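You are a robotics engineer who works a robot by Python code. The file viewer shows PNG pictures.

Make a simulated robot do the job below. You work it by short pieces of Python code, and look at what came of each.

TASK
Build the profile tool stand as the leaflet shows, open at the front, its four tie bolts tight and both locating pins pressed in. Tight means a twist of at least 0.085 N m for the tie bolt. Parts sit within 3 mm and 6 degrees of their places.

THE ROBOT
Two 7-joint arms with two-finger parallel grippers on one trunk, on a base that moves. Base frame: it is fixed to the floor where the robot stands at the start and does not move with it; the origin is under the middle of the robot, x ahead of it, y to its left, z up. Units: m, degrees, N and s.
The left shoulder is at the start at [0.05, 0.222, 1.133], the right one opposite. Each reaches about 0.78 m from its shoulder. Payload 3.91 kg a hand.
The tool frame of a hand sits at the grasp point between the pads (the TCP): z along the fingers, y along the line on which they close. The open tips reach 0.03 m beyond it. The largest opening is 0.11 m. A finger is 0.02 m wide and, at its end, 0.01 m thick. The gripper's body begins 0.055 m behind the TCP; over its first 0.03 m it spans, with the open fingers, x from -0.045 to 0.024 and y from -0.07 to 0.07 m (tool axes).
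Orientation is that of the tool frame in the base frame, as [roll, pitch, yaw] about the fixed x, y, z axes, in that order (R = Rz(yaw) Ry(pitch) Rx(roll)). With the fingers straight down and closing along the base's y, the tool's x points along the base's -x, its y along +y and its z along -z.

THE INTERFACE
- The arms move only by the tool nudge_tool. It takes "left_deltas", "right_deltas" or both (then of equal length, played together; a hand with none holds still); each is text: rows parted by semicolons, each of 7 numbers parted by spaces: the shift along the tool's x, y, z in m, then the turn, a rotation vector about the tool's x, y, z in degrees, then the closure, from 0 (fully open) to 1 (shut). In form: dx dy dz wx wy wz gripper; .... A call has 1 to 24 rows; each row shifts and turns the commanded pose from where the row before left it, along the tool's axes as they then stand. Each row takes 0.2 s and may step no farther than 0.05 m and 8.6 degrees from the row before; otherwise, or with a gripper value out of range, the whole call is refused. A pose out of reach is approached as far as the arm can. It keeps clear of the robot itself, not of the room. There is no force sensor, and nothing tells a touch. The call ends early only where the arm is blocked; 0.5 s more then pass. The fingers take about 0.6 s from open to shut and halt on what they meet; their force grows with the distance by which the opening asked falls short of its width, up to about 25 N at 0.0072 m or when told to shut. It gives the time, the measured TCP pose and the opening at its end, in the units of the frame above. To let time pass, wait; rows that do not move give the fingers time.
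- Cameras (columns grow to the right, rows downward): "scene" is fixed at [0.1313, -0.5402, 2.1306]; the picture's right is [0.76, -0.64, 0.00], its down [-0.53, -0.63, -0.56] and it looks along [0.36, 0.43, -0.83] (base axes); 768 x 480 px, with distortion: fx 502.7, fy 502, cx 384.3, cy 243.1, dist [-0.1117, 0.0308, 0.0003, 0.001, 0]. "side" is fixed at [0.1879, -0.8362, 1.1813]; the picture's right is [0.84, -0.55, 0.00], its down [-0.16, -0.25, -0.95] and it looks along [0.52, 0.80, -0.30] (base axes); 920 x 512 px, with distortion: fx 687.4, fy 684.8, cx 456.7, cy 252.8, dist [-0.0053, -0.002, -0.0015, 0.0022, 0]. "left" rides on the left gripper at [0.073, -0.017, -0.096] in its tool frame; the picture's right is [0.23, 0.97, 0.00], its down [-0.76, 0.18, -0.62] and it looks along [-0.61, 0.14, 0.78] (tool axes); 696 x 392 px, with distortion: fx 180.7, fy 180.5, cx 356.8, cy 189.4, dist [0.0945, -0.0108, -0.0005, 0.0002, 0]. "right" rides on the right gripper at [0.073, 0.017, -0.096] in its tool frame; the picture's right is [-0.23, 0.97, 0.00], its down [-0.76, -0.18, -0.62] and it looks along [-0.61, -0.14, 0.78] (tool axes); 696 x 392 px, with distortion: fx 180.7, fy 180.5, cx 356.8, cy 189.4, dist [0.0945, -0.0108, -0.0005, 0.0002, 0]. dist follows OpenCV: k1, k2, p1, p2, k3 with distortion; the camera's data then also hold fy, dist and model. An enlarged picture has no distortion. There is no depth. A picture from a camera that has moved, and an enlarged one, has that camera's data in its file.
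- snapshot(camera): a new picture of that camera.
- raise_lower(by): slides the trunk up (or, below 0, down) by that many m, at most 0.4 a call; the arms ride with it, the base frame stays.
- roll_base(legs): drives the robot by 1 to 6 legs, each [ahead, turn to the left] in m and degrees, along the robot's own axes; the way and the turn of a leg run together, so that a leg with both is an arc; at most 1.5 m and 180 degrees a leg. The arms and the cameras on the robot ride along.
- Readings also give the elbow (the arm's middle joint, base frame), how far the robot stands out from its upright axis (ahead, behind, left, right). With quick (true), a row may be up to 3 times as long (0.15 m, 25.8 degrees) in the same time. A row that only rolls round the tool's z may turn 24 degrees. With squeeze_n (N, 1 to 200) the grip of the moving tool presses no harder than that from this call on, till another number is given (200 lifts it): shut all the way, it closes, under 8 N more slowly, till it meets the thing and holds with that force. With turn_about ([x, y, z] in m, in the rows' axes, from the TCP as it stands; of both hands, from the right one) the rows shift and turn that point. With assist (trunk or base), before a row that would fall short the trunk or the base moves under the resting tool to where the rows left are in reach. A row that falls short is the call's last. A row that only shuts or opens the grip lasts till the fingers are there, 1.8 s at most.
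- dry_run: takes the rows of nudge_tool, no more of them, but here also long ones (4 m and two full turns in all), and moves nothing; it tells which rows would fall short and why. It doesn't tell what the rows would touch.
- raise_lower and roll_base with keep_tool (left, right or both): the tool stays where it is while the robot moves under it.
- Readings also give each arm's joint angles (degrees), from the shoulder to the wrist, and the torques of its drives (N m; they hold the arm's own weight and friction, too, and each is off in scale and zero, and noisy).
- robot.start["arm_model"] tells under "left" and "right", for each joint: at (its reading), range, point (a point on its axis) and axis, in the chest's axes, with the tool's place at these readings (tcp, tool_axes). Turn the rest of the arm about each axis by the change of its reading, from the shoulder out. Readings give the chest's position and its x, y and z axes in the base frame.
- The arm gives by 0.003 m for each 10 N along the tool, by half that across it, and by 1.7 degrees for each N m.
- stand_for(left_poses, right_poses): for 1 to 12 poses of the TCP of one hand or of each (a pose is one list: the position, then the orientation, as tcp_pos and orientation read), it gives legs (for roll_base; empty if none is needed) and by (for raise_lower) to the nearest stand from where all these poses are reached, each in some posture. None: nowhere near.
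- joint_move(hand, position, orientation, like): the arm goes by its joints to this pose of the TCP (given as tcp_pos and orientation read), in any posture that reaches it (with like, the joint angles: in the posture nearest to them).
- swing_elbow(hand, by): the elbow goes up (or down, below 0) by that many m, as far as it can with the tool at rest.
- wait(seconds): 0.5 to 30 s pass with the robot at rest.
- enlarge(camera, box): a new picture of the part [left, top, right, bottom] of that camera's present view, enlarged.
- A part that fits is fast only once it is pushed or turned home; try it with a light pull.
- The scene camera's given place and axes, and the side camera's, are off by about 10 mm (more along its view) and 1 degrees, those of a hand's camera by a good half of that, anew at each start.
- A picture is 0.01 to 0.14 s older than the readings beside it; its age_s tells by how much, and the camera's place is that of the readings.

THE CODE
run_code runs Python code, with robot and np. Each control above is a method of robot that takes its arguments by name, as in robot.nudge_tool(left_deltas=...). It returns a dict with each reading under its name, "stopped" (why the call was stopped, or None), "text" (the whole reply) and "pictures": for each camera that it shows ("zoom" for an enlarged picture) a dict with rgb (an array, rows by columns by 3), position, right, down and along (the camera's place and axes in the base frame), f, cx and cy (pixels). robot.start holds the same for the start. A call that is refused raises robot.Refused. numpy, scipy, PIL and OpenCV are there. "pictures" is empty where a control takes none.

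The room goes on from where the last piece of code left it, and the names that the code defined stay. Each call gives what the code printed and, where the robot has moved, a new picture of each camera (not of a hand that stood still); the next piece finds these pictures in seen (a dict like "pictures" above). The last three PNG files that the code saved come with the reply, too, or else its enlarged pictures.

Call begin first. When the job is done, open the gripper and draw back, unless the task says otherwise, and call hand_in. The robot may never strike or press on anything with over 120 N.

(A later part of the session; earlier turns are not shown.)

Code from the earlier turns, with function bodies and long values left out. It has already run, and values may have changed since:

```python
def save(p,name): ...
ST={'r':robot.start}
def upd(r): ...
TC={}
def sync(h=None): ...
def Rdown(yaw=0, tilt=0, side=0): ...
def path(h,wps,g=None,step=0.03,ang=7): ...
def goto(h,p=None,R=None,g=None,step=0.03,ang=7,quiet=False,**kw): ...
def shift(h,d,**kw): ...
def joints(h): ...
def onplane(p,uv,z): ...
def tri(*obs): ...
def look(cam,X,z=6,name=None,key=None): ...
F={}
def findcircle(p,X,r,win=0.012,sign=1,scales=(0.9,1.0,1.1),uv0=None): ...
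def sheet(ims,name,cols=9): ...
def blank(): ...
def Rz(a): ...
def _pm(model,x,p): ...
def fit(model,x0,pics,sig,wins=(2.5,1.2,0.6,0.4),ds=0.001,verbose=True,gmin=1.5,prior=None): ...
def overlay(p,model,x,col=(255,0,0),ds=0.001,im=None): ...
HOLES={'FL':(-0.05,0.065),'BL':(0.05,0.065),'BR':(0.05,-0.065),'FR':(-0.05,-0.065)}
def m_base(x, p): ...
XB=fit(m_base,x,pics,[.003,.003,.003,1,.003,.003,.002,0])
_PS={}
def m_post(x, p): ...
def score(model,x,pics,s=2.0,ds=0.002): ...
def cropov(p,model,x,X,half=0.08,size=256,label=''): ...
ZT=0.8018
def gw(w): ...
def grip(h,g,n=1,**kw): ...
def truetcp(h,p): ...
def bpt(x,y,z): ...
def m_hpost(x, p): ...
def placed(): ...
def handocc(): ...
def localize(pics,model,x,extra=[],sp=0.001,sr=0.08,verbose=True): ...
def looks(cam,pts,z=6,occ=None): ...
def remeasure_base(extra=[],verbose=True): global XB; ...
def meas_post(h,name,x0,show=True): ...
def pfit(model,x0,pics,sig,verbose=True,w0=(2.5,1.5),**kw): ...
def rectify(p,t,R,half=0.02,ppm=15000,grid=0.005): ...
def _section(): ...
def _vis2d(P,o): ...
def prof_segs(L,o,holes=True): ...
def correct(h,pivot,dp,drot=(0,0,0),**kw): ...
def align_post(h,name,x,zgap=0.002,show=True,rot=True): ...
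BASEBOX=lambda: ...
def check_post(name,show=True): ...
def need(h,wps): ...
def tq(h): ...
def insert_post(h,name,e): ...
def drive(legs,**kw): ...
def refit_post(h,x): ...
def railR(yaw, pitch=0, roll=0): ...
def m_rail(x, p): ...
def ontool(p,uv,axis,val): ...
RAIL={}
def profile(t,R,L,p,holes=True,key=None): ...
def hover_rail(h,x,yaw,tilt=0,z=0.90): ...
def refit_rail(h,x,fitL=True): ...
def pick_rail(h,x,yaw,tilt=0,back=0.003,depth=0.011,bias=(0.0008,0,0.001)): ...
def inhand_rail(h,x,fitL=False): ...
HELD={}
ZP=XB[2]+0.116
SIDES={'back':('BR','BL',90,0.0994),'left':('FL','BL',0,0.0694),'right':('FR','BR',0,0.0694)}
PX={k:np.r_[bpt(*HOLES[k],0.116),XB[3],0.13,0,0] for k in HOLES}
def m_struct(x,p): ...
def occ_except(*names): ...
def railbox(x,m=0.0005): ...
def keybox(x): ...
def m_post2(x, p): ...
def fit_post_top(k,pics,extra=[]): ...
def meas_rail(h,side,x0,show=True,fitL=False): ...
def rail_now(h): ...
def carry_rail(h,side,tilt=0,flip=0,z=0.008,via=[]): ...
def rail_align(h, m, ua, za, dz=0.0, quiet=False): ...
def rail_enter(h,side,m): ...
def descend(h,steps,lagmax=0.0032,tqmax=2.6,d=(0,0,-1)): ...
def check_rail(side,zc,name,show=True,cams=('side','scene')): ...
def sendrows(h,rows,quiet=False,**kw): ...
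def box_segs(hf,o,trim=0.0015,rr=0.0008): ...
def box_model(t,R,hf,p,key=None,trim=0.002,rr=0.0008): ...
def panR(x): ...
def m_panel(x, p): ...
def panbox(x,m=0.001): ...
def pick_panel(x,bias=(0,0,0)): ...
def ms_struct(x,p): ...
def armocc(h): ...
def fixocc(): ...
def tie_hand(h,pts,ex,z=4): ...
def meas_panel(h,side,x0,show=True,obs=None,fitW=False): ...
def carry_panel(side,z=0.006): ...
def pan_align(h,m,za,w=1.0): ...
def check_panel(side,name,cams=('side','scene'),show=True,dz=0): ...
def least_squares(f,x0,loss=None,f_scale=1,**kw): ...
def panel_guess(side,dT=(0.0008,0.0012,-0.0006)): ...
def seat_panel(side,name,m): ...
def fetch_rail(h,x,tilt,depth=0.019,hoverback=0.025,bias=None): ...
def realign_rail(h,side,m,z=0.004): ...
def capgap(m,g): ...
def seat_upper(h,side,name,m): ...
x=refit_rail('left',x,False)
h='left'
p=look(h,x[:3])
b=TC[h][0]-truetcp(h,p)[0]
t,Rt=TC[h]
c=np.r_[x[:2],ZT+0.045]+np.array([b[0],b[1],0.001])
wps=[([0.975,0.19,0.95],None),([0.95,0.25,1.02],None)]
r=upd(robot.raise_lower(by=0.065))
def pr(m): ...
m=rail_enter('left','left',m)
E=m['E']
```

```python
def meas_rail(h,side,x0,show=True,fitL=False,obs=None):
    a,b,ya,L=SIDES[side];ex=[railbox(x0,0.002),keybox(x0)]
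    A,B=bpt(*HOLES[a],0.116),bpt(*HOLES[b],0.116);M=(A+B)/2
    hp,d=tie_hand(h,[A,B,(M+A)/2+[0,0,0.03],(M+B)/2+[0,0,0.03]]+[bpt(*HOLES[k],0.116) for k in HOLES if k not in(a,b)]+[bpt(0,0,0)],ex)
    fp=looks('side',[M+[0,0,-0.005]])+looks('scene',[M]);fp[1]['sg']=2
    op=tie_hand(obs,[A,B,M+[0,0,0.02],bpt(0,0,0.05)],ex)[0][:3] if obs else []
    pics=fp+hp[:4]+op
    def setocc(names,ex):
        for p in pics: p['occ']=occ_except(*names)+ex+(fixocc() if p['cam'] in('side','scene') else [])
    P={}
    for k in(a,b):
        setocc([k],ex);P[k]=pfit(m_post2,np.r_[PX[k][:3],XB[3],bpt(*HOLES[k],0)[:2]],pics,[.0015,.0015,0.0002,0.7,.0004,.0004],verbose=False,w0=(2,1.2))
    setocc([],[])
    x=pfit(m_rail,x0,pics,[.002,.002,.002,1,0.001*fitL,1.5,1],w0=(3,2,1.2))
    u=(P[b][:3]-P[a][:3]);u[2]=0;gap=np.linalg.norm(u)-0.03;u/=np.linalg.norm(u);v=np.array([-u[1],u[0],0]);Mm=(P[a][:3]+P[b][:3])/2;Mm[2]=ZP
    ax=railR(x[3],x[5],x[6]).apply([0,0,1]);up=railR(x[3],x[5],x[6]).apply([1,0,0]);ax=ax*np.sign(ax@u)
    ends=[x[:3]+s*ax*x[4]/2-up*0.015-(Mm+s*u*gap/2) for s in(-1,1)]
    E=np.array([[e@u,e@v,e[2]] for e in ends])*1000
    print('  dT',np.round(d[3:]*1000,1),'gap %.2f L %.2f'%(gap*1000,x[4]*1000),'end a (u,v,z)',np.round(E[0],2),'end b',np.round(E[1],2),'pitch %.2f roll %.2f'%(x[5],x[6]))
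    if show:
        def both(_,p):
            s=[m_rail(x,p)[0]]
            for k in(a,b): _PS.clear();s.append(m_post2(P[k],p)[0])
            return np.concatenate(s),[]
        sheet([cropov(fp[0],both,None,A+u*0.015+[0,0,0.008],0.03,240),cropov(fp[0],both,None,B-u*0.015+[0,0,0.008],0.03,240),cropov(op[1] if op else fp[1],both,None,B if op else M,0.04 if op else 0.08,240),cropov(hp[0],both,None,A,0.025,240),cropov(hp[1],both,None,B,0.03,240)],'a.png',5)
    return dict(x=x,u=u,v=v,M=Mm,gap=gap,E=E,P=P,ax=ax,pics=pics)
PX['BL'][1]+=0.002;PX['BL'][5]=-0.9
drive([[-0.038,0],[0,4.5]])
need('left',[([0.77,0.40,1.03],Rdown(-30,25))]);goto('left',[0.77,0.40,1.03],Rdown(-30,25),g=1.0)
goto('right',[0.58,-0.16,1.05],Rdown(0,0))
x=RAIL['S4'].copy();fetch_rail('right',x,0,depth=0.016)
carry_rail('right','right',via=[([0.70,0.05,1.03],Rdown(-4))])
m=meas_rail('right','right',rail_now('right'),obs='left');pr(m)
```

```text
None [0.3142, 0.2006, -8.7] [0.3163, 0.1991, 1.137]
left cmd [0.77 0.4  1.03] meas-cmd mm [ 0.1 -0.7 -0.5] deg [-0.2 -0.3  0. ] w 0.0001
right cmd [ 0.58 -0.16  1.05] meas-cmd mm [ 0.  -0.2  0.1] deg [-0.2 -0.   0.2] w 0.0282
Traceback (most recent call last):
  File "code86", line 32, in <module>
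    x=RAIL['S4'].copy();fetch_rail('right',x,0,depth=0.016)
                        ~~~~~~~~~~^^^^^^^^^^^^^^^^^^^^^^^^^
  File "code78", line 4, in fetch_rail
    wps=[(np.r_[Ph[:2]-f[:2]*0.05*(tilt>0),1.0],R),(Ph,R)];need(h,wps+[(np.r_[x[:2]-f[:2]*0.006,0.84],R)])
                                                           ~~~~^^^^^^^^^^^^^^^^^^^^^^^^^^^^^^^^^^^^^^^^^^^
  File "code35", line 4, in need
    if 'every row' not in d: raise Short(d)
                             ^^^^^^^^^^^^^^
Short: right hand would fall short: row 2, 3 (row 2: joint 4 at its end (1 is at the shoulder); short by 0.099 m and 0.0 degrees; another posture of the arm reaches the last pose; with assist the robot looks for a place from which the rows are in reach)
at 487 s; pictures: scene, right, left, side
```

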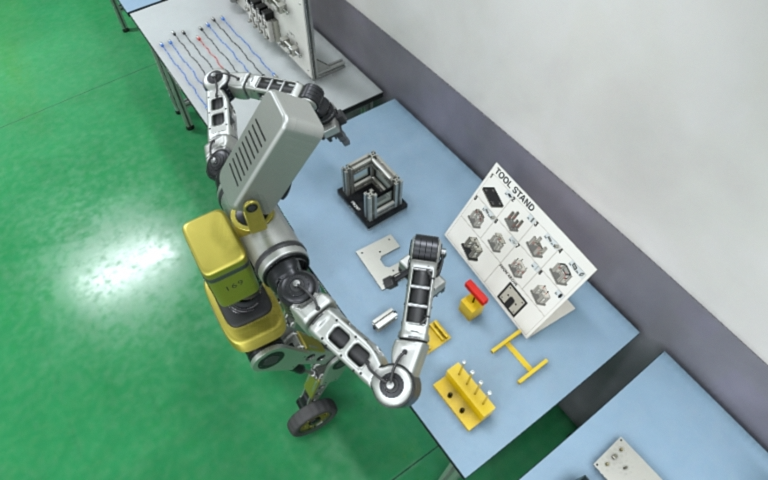

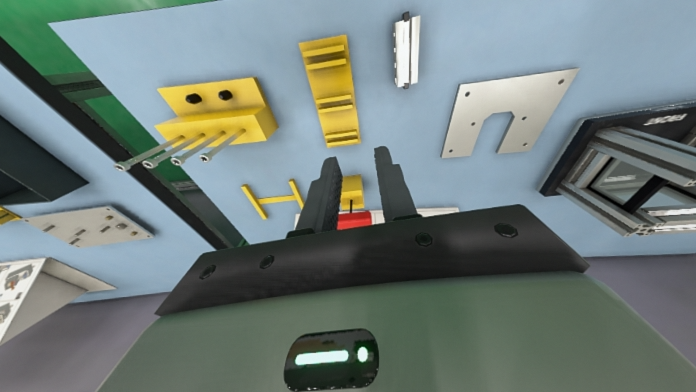

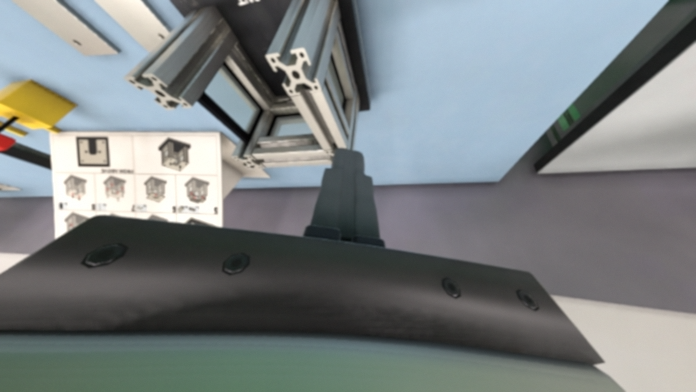

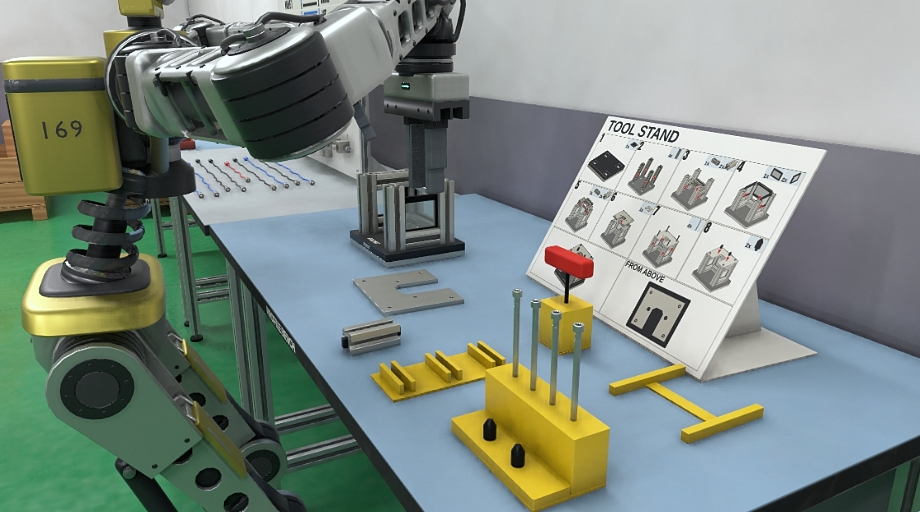

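```python
drive([[-0.025,0]])
goto('left',[0.77,0.40,1.03],Rdown(-30,25),g=1.0)
x=RAIL['S4'].copy();fetch_rail('right',x,0,depth=0.016)
carry_rail('right','right',via=[([0.70,0.05,1.03],Rdown(-4))])
m=meas_rail('right','right',rail_now('right'),obs='left');pr(m)
```

```text
None [0.2887, 0.2028, -8.3] [0.2924, 0.2032, 1.1373]
left cmd [0.77 0.4  1.03] meas-cmd mm [-1.1 -0.2 -0.6] deg [-0.   0.   0.2] w 0.0001
right cmd [ 0.5384 -0.0796  0.9   ] meas-cmd mm [-1.  -0.4 -0.7] deg [0.2 0.2 0.1] w 0.0553
[ 71.6  72.4 -82.4 139.2  79.1 -87.6  60.3] [0.3698, -0.3139, 1.105]
  fit [('right', 271, 317, 0.11), ('right', 318, 346, 0.1)]
[ 0.5395 -0.0795  0.8171 -2.3006  0.0694  0.      0.    ] [1.0817 0.0555 0.3276 0.071  0.    ] [ 0.0853  0.0299  0.2206 65.7107  0.    ]
  bias [-0.6757  0.208   0.7674]
right cmd [ 0.5388 -0.0793  0.8468] meas-cmd mm [ 0.5  0.8 -0.5] deg [0.2 0.2 0. ] w 0.0553
right width 0.0341
right width 0.0293
right cmd [ 0.5388 -0.0793  0.8768] meas-cmd mm [ 0.1 -0.2 -0.3] deg [0.2 0.2 0. ] w 0.0293
  held [ 0. -0. 29.]
right cmd [0.7871 0.2241 0.9957] meas-cmd mm [-0.6 -0.4  0.8] deg [ 0.2  0.1 -0. ] w 0.0293
[ 91.7  -9.6 -82.1  53.8  87.1 -97.   59.1]
  fit [('side', 300, 362, 0.1), ('right', 101, 107, 0.06), ('right', 166, 191, 0.1), ('right', 211, 233, 0.06), ('right', 164, 191, 0.1), ('left', 169, 205, 0.11), ('left', 260, 337, 0.11), ('left', 287, 364, 0.1)]
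  dT [-0.4  0.8  0.5] gap 70.02 L 69.40 end a (u,v,z) [0.06 1.22 8.2 ] end b [-0.56  1.64  8.13] pitch 0.06 roll 0.04
{'FR': array([0.03, 0.07]), 'BR': array([ 0.04, -0.06])} rail yaw 0.274436722299753
at 503 s; pictures: scene, right, side, a.png
```

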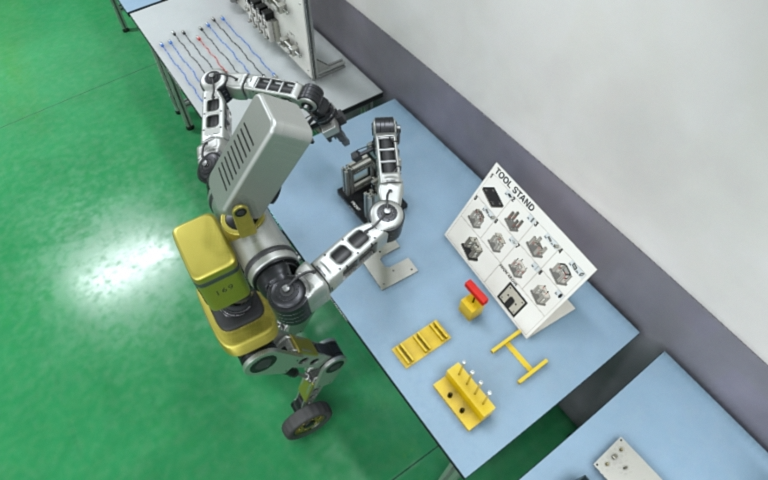

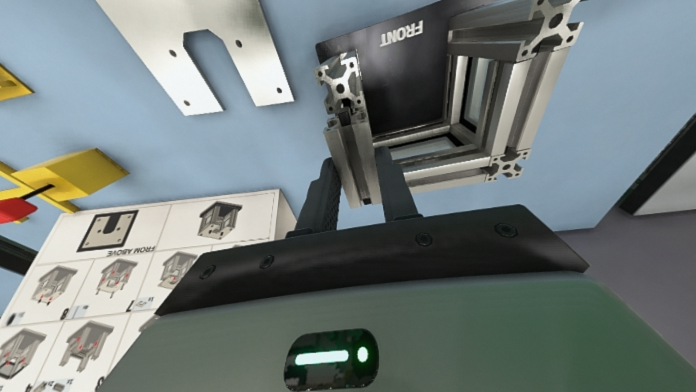

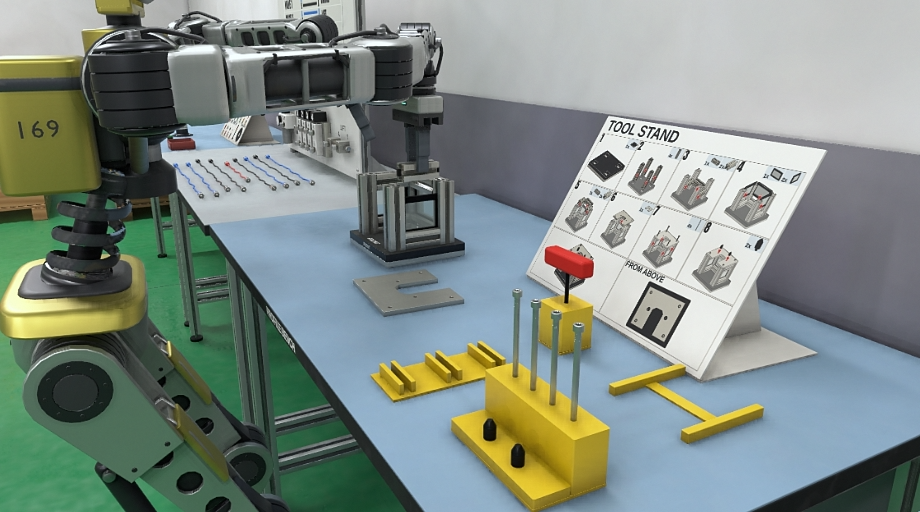

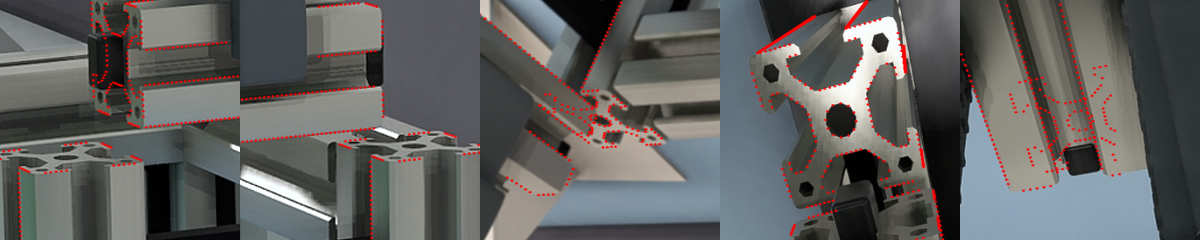

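```python
m=rail_enter('right','right',m);pr(m)
E=m['E']
if E[:,2].max()<-1.5 and abs(E[:,1]).max()<1.5:
    shift('right',-m['v']*E[:,1].mean()/1000*0.8,step=0.001)
    seat_upper('right','right','rr2',m)
```

```text
right cmd [0.7843 0.2229 0.9924] meas-cmd mm [-0.3 -0.7  0.4] deg [ 0.2 -0.   0.1] w 0.0293
[19.42  0.17  3.94 -0.33 -0.01  0.1   0.01] [19.28 -0.04  3.9  -0.21 -0.08  0.13  0.06]
[19.38  0.25  4.09 -0.14  0.    0.02  0.02]
[19.6   0.06  3.86  0.    0.06  0.09  0.04]
right cmd [0.7872 0.2227 0.9841] meas-cmd mm [ 0.5 -0.1 -0.5] deg [ 0.2 -0.2  0. ] w 0.0293
[19.83 -0.13  3.74 -0.37  0.06  0.03  0.  ]
  fit [('side', 292, 358, 0.12), ('right', 90, 96, 0.08), ('right', 148, 170, 0.1), ('right', 221, 242, 0.08), ('right', 146, 168, 0.1)]
  dT [0.  1.2 0.2] gap 70.53 L 69.40 end a (u,v,z) [ 0.14  0.38 -4.2 ] end b [-0.99  0.08 -3.77] pitch -0.35 roll 0.50
{'FR': array([0.01, 0.06]), 'BR': array([0.54, 0.08])} rail yaw -0.2126304771997818
right cmd [0.7872 0.2225 0.9841] meas-cmd mm [ 0.5  0.1 -0.6] deg [ 0.2 -0.2  0. ] w 0.0293
 BLOCKED 3:-0.8/0.5 6:-0.5/0.4 9:0.6/0.4 13:1.7/0.2 17:1.2/0.2 19:0.5/0.3 21:0.3/0.4 23:-0.0/0.2 25:0.1/0.2 27:1.4/0.1 28:2.5/2.0 30:3.5/4.9 [-4.6983 -0.1004 -1.1654  0.3007 -0.0338  0.0338  0.0321]
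depth cmd 0.03349999999999986
  fit [('side', 250, 304, 0.1), ('scene', 58, 208, 0.2)]
 rail rr2 [ 0.19  0.03 -0.68] [ 0.3   0.   -0.06 -0.02]
right cmd [0.7872 0.2225 0.956 ] meas-cmd mm [-0.1  1.1  1.3] deg [ 0.2 -0.1  0.1] w 0.0293
right width 0.0339
right width 0.046
right cmd [0.7872 0.2225 1.036 ] meas-cmd mm [-1.2 -0.4  0.1] deg [ 0.2 -0.2  0.2] w 0.0460
  fit [('side', 337, 413, 0.1), ('scene', 33, 416, 0.5)]
 rail rr2 [ 0.57  0.53 -0.63] [0.12 0.   0.06 0.51]
at 521 s; pictures: scene, right, side, a.png, b.png
```

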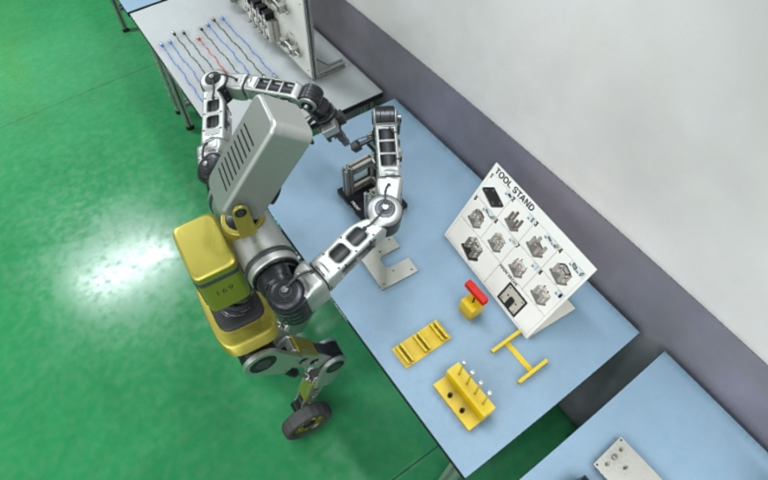

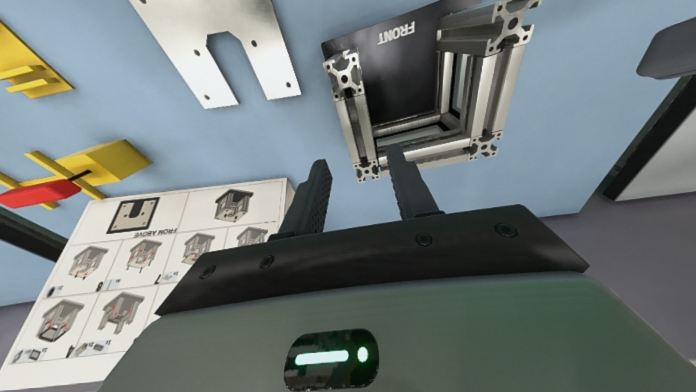

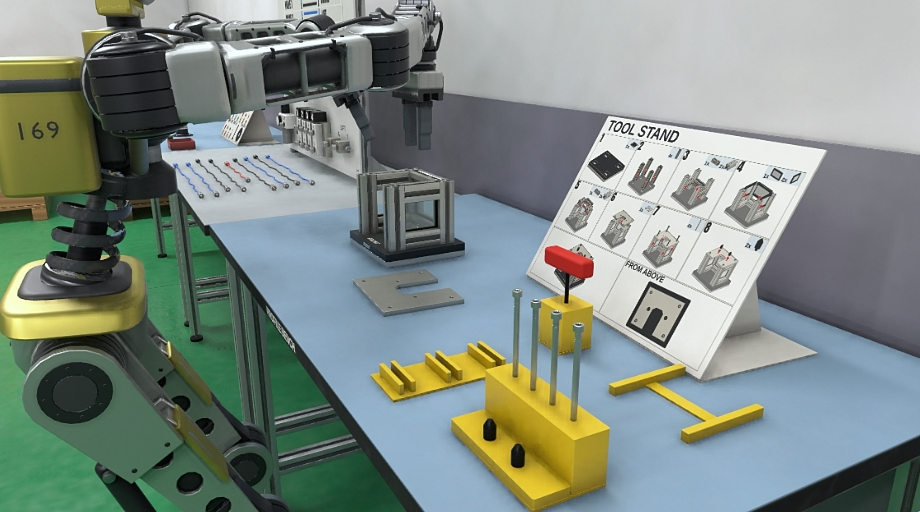

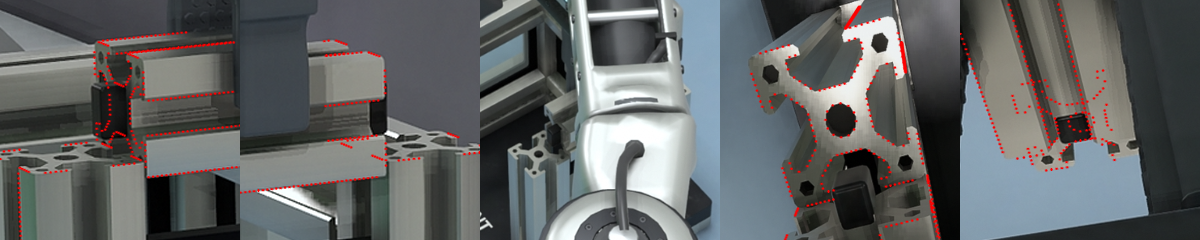

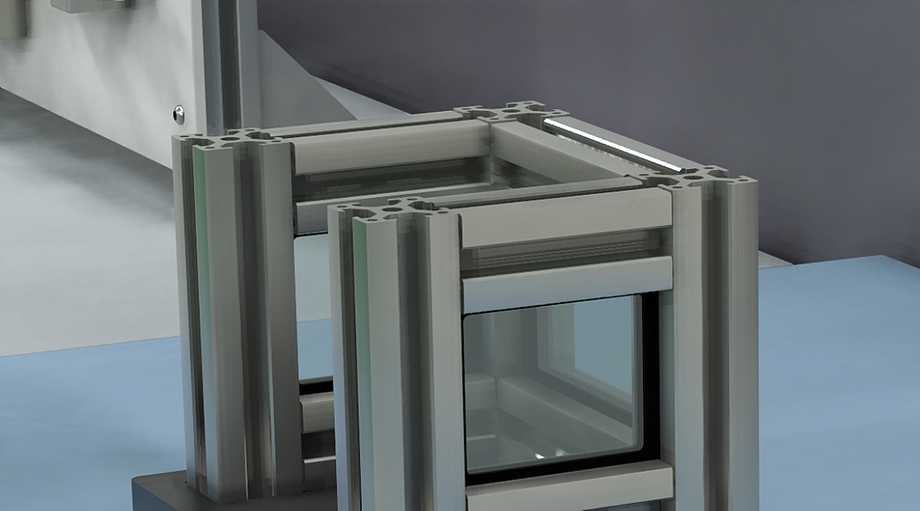

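```python
goto('right',[0.68,0.02,1.05]);goto('right',[0.56,-0.22,1.10],Rdown(0,10))
need('left',[([0.86,0.30,1.02],Rdown(-5,-5))]);goto('left',[0.86,0.30,1.02],Rdown(-5,-5),g=0.0);print(joints('left'))
def survey(h,show=True):
    pts=[bpt(*HOLES[k],0.116) for k in HOLES]
    hp,d=tie_hand(h,pts+[bpt(0,0,0),bpt(-0.07,0,0)],[],5)
    fp=looks('side',[bpt(0,0,0.085)])+looks('scene',[bpt(0,0,0.08)]);out={}
    for k in HOLES:
        pics=hp+fp
        for p in pics: p['occ']=occ_except(k)+(fixocc() if p['cam'] in('side','scene') else [])
        out[k]=pfit(m_post2,np.r_[PX[k][:3],XB[3],bpt(*HOLES[k],0)[:2]],pics,[.0015,.0015,0.0003,0.7,.0004,.0004],verbose=False,w0=(2,1.2))
        Ri=Rz(XB[3]).inv();print(k,'top',np.round(Ri.apply(out[k][:3]-bpt(*HOLES[k],0.116))*1000,2),'yaw %.2f'%(out[k][3]-XB[3]),'foot',np.round((out[k][4:6]-bpt(*HOLES[k],0)[:2])*1000,2))
    if show:
        ims=[]
        for k in HOLES:
            p=look(h,out[k][:3],5);p['dT']=d;ims.append(rectify(p,bpt(*HOLES[k],0.116),Rz(XB[3]),0.025,5600))
        sheet(ims,'a.png',4)
    return out
sv=survey('left')
```

```text
right cmd [0.68 0.02 1.05] meas-cmd mm [ 0.1 -0.1  0.3] deg [ 0.3 -0.2  0.2] w 0.0460
right cmd [ 0.56 -0.22  1.1 ] meas-cmd mm [ 1.4 -0.5  0.1] deg [0.1 0.1 0. ] w 0.0460
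left cmd [0.86 0.3  1.02] meas-cmd mm [-1.3 -0.8  0.4] deg [ 0.1 -0.   0.2] w 0.1103
[ 107.1   25.1 -107.6   63.1  -68.5   92.2 -141. ]
FL top [-0.43 -0.08  0.13] yaw 0.40 foot [-0.13  0.26]
BL top [-0.27  1.98  0.22] yaw -0.28 foot [0.32 0.36]
BR top [ 0.2  -0.   -0.16] yaw -0.44 foot [ 0.04 -0.61]
FR top [-0.26 -0.43  0.18] yaw 0.57 foot [0.03 0.27]
Traceback (most recent call last):
  File "code89", line 19, in <module>
    sv=survey('left')
  File "code89", line 16, in survey
    p=look(h,out[k][:3],5);p['dT']=d;ims.append(rectify(p,bpt(*HOLES[k],0.116),Rz(XB[3]),0.025,5600))
                           ~^^^^^^
TypeError: 'NoneType' object does not support item assignment
at 527 s; pictures: scene, right, left, side, 1250_zoom.png, 1251_zoom.png, 1252_zoom.png
```

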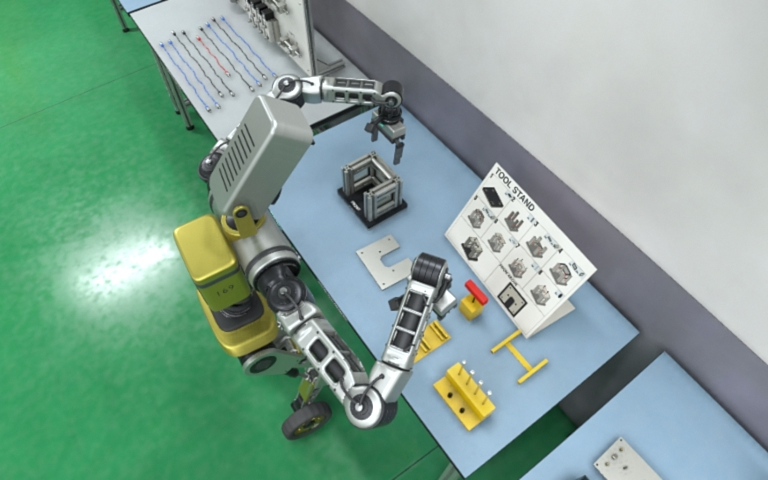

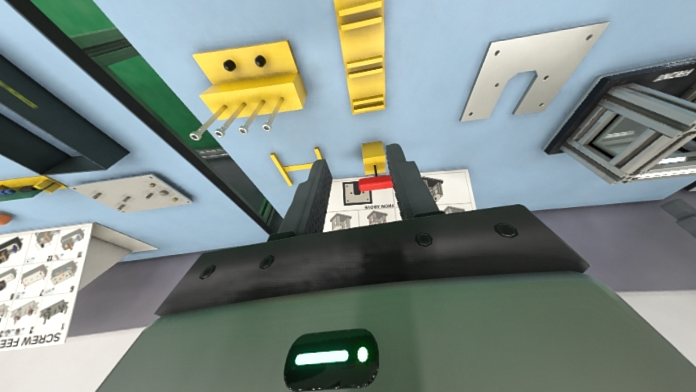

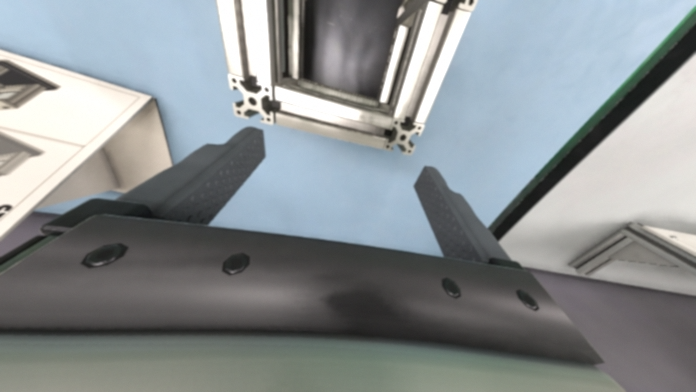

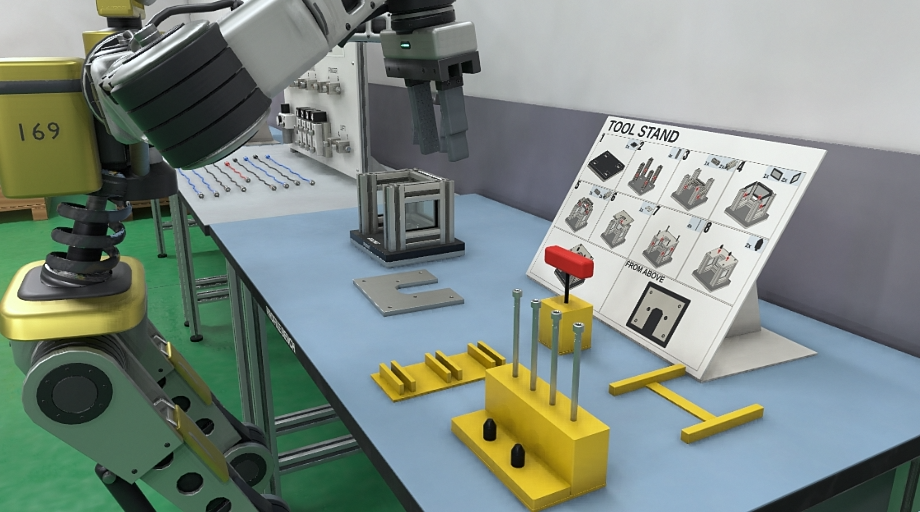

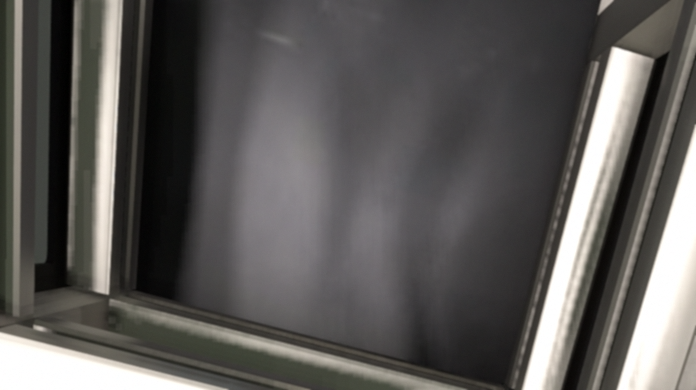

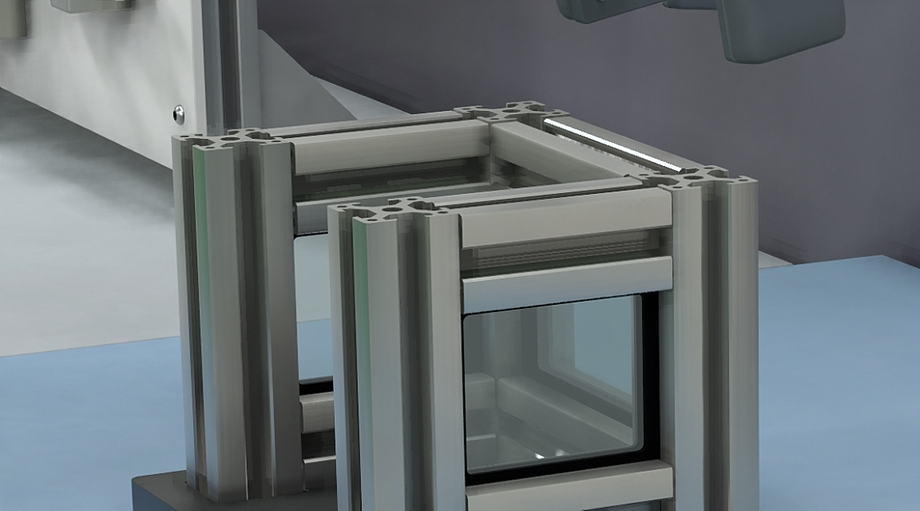

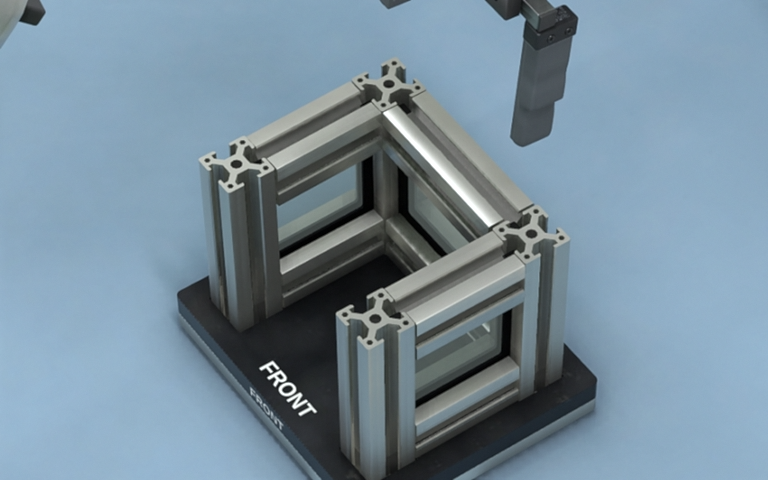

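```python
R=Rdown(XB[3]);P=bpt(0.05+0.002,0.065+0.002+0.015+0.010+0.005,0.116-0.012+0.03)
goto('left',P+[0,0,0.05],R,g=1.0);goto('left',P,step=0.01)
def topview(h,k,half=0.04,ppm=7000):
    hp,d=tie_hand(h,[bpt(*HOLES[j],0.116) for j in HOLES]+[bpt(0,0,0)],[],5)
    p=look(h,bpt(*HOLES[k],0.116),4);p['dT']=d;return rectify(p,bpt(*HOLES[k],0.116),Rz(XB[3]),half,ppm),p
im,p=topview('left','BL');save(im,'a.png');print(Rz(XB[3]).inv().apply(truetcp('left',p)[0]-bpt(*HOLES['BL'],0.116))*1000)
```

```text
left cmd [0.8515 0.3816 1.0117] meas-cmd mm [ 0.1  1.2 -0.9] deg [-0.2 -0.1 -0. ] w 0.0000
left cmd [0.8515 0.3816 0.9617] meas-cmd mm [-0.6  0.1  0.1] deg [-0.1  0.   0.1] w 0.0000
[ 1.7217 32.447  16.7742]
at 529 s; pictures: scene, left, side, a.png
```

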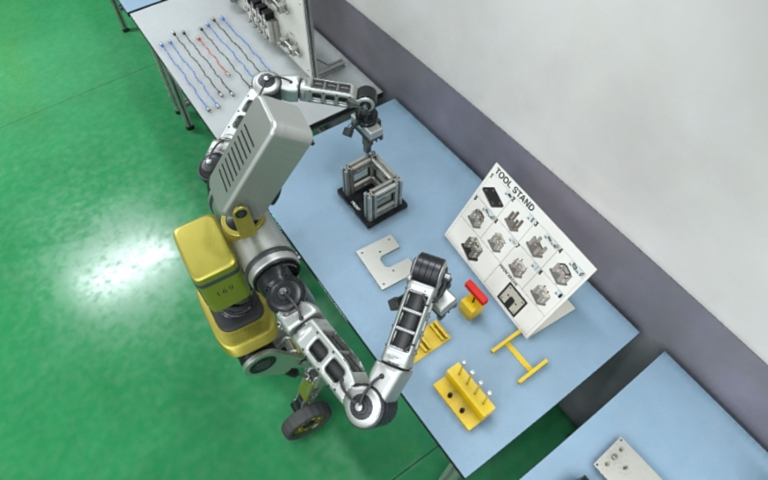

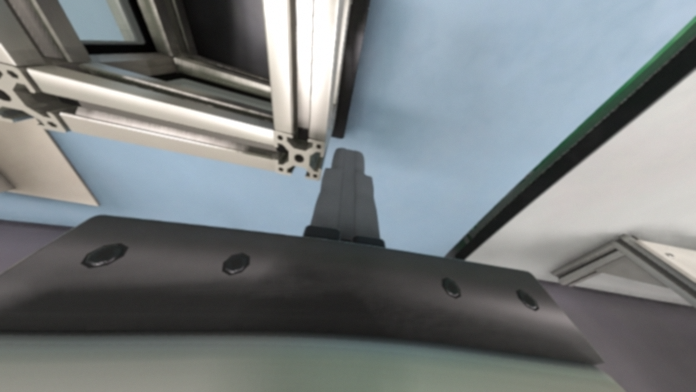

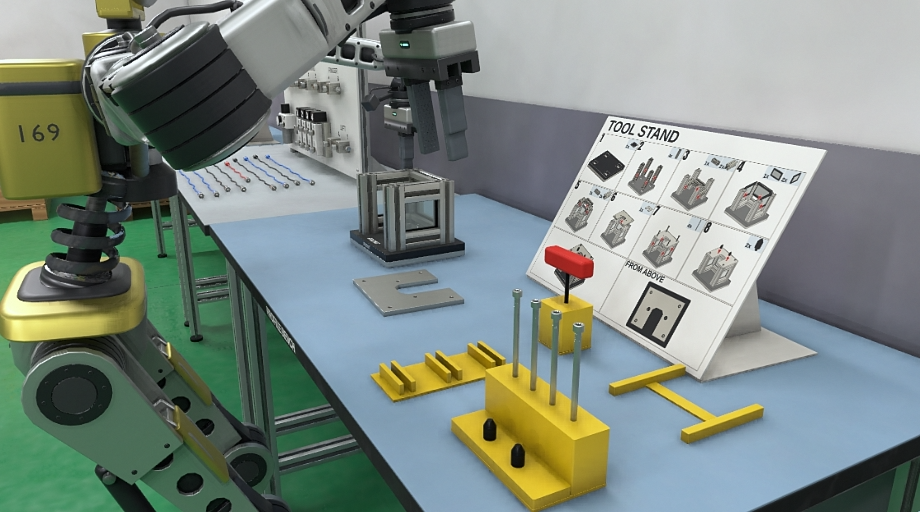

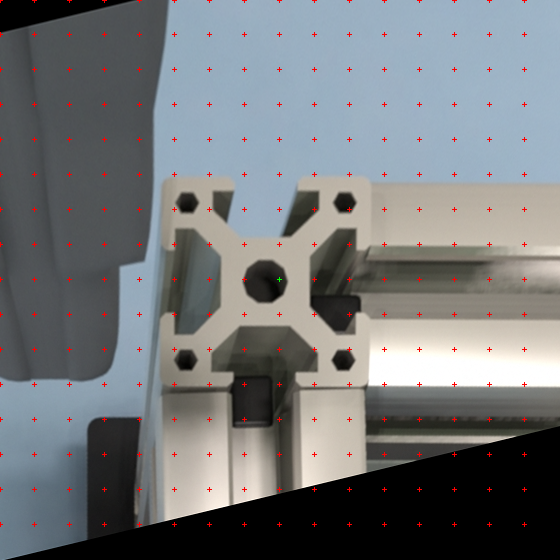

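```python
def bores(h,keys):
    hp,d=tie_hand(h,[bpt(*HOLES[j],0.116) for j in HOLES]+[bpt(0,0,0),bpt(0.05,0.09,0)],[],5);out={}
    for k in keys:
        X=bpt(*HOLES[k],0.116);p=look(h,X,6)
        if p is None: continue
        p['dT']=d;uv,sc,s,e=findcircle(p,X,0.0033,0.003,scales=(0.95,1.0));out[k]=Rz(XB[3]).inv().apply(onplane(p,uv,ZP)-X)[:2]*1000
    print({k:np.round(v,2) for k,v in out.items()},np.round(d[3:]*1000,1),tq(h)[:4]);return out
vy=Rz(XB[3]).apply([0,1,0]);b=bores('left',['BL','BR'])
shift('left',-vy*0.005,step=0.001,quiet=True)
for i in range(7):
    b=bores('left',['BL','BR']);d=b['BL'][1]-b['BR'][1]
    if d<0.3 or b['BL'][1]<0.0: break
    shift('left',-vy*0.0008,step=0.0005,quiet=True)
PX['BL'][:2]=bpt(*HOLES['BL'],0)[:2];PX['BL'][5]=0
shift('left',vy*0.005,step=0.001);b=bores('left',['BL','BR'])
im,p=topview('left','BL');save(im,'a.png')
```

```text
{'BL': array([-0.23,  2.14]), 'BR': array([ 0.19, -0.  ])} [ 2.   0.4 -0.5] [12.58 -1.07  5.64 -0.45]
{'BL': array([-0.24,  1.9 ]), 'BR': array([0.09, 0.13])} [ 1.2  1.4 -1.4] [12.45 -1.3   5.6  -0.82]
{'BL': array([-0.28,  1.78]), 'BR': array([0.07, 0.14])} [ 1.4  0.6 -1.4] [12.82 -1.34  5.46 -0.58]
{'BL': array([-0.23,  1.93]), 'BR': array([0.08, 0.12])} [ 0.3  0.9 -1.1] [12.36 -1.95  5.6  -1.1 ]
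{'BL': array([-0.23,  1.9 ]), 'BR': array([0.09, 0.13])} [ 0.4  1.1 -1.3] [12.73 -2.05  5.19 -0.7 ]
{'BL': array([-0.23,  1.98]), 'BR': array([0.07, 0.1 ])} [ 1.1  1.9 -1.4] [12.72 -1.9   5.69 -1.44]
{'BL': array([-0.14,  2.05]), 'BR': array([ 1.68, -2.47])} [ 0.9  3.2 -0.7] [13.17 -1.88  5.29 -0.67]
{'BL': array([-0.14,  2.03]), 'BR': array([ 1.71, -2.27])} [ 1.   3.2 -0.9] [12.75 -1.7   5.52 -0.81]
left cmd [0.8511 0.376  0.9617] meas-cmd mm [-1.4  0.5  1. ] deg [-0.1  0.   0.1] w 0.0000
{'BL': array([-0.03, -0.  ]), 'BR': array([0.05, 0.11])} [ 0.1 -1.1 -1.2] [13.04 -1.74  5.19 -0.75]
at 536 s; pictures: scene, left, side, a.png
```

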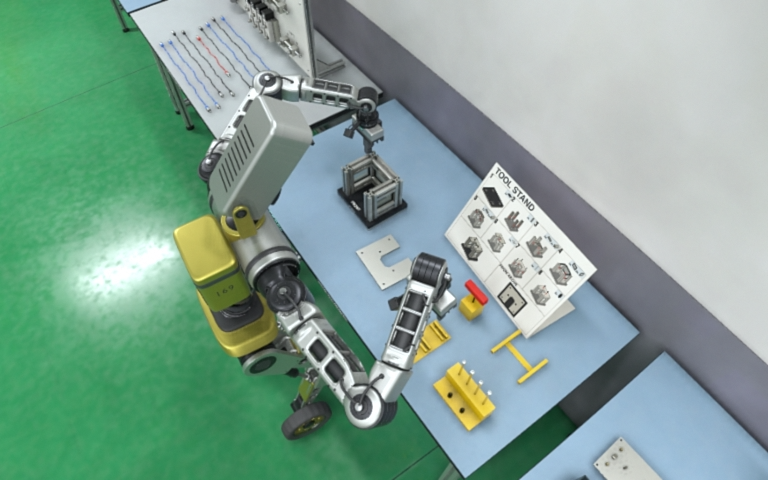

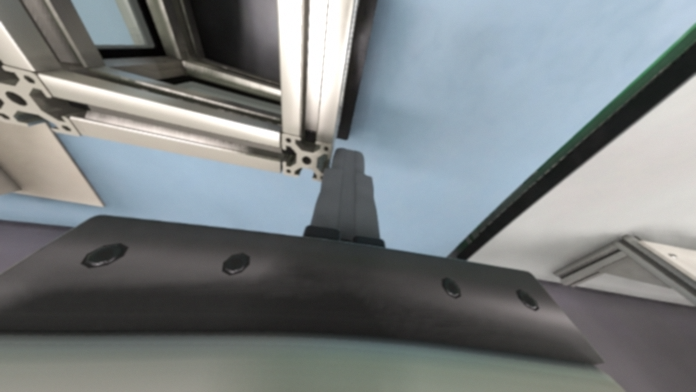

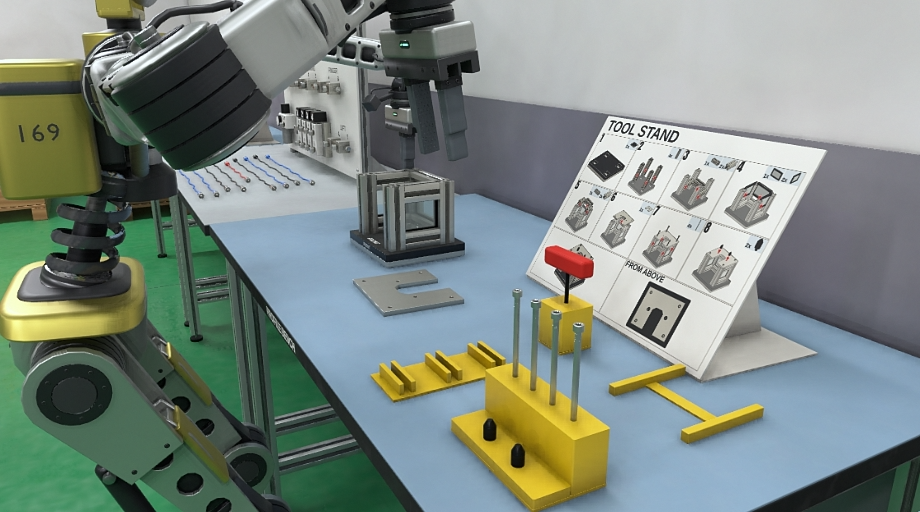

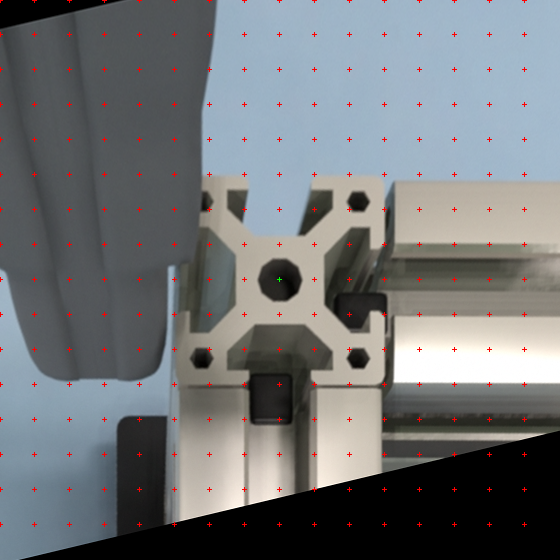

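```python
shift('left',vy*0.005,step=0.002);shift('left',[0,0,0.06],step=0.015)
goto('left',[0.80,0.31,1.06],Rdown(-5,-5),g=0.0)
remeasure_base()
for k in HOLES:
    X=bpt(*HOLES[k],0.116);ob=[]
    for c in('scene','side'):
        p=look(c,X,6);uv,sc,s,e=findcircle(p,X,0.0033,0.002,scales=(0.95,1.0));ob.append((p,uv))
    print(k,'scene',np.round(Rz(XB[3]).inv().apply(onplane(*ob[0],ZP)-X)[:2]*1000,2),'tri',np.round(Rz(XB[3]).inv().apply(tri(*ob)[0]-X)*1000,2))
b=bores('left',list(HOLES))
hp,d=tie_hand('left',[bpt(*HOLES[j],0.116) for j in HOLES]+[bpt(0,0,0)],[],5);p=look('left',bpt(0,0,0.116),2.3);p['dT']=d
save(rectify(p,bpt(0,0,0.116),Rz(XB[3]),0.095,3200,0),'a.png')
```

```text
left cmd [0.8515 0.381  0.9617] meas-cmd mm [-0.3  0.5  0.3] deg [-0.1  0.   0.1] w 0.0000
left cmd [0.8515 0.381  1.0217] meas-cmd mm [-0.3  0.4 -0.5] deg [-0.2  0.   0.1] w 0.0000
left cmd [0.8  0.31 1.06] meas-cmd mm [-0.6  0.8 -0.4] deg [-0.1 -0.3  0.2] w 0.1093
  fit [('side', 460, 507, 0.09), ('scene', 245, 499, 0.22)]
  base moved [-0.02 -0.  ] 0.01
FL scene [-0.22  0.15] tri [-0.29  0.    0.19]
BL scene [-0.06  0.59] tri [-0.12  0.51  0.1 ]
BR scene [ 0.01 -0.52] tri [-0.12 -0.66  0.22]
FR scene [-0.36 -0.15] tri [-0.28 -0.26  0.11]
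{'FL': array([0.06, 0.11]), 'BL': array([-0.1 ,  0.22]), 'BR': array([-0.28, -0.37]), 'FR': array([-0.01,  0.05])} [ 1.4 -1.4 -1.8] [12.92 -0.42  5.58 -1.29]
at 540 s; pictures: scene, left, side, a.png
```

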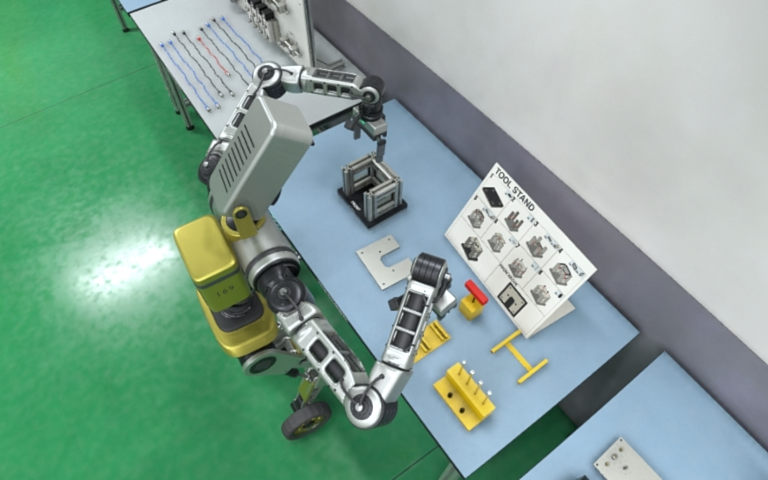

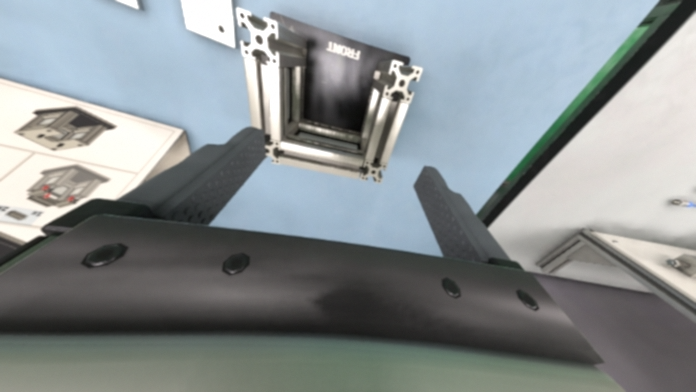

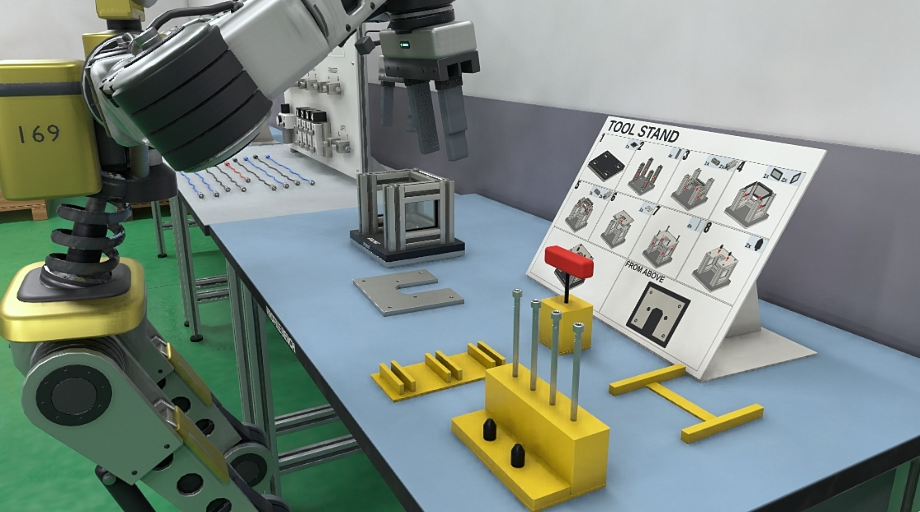

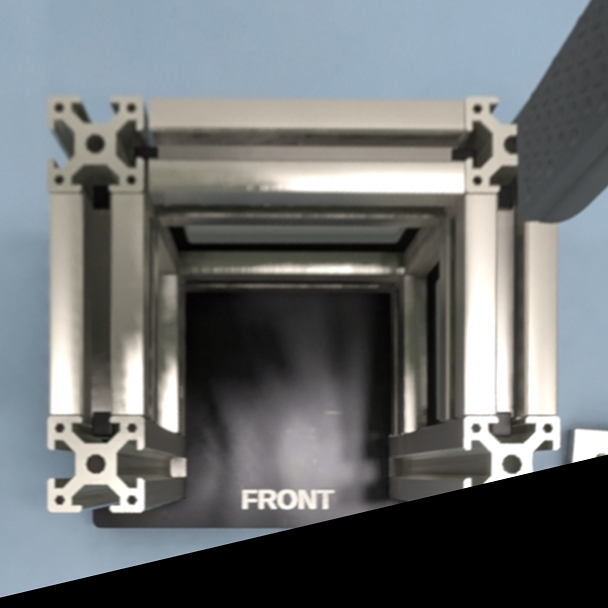

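```python
pc=np.mean([F[k] for k in('P1','P2','P5','P6')],0);pyaw=np.degrees(np.arctan2(*(F['P2']+F['P6']-F['P1']-F['P5'])[1::-1]));print(pc,pyaw)
p=look('scene',pc,6);save(rectify(p,pc,Rz(pyaw),0.09,3000,0.01),'a.png')
G=pc+Rz(pyaw).apply([-0.04,0,0]);R=Rdown(pyaw+90)
wps=[([0.70,0.16,1.04],Rdown(45)),(np.r_[G[:2],0.98],R),(np.r_[G[:2],0.90],R)]
need('left',wps+[(np.r_[G[:2],0.832],R)])
sendrows('left',path('left',wps,g=gw(0.07),step=0.02));print(joints('left'),ST['r']['left_elbow'])
```

```text
[0.6745 0.0735 0.8095] -8.54569445648857
left cmd [0.635  0.0795 0.9   ] meas-cmd mm [ 0.4  0.1 -0.7] deg [-0.2 -0.1  0. ] w 0.0695
[ 114.5   -7.1 -123.1   94.6  -63.5   55.    -4. ] [0.6352, 0.3218, 1.2465]
at 544 s; pictures: scene, left, side, a.png
```

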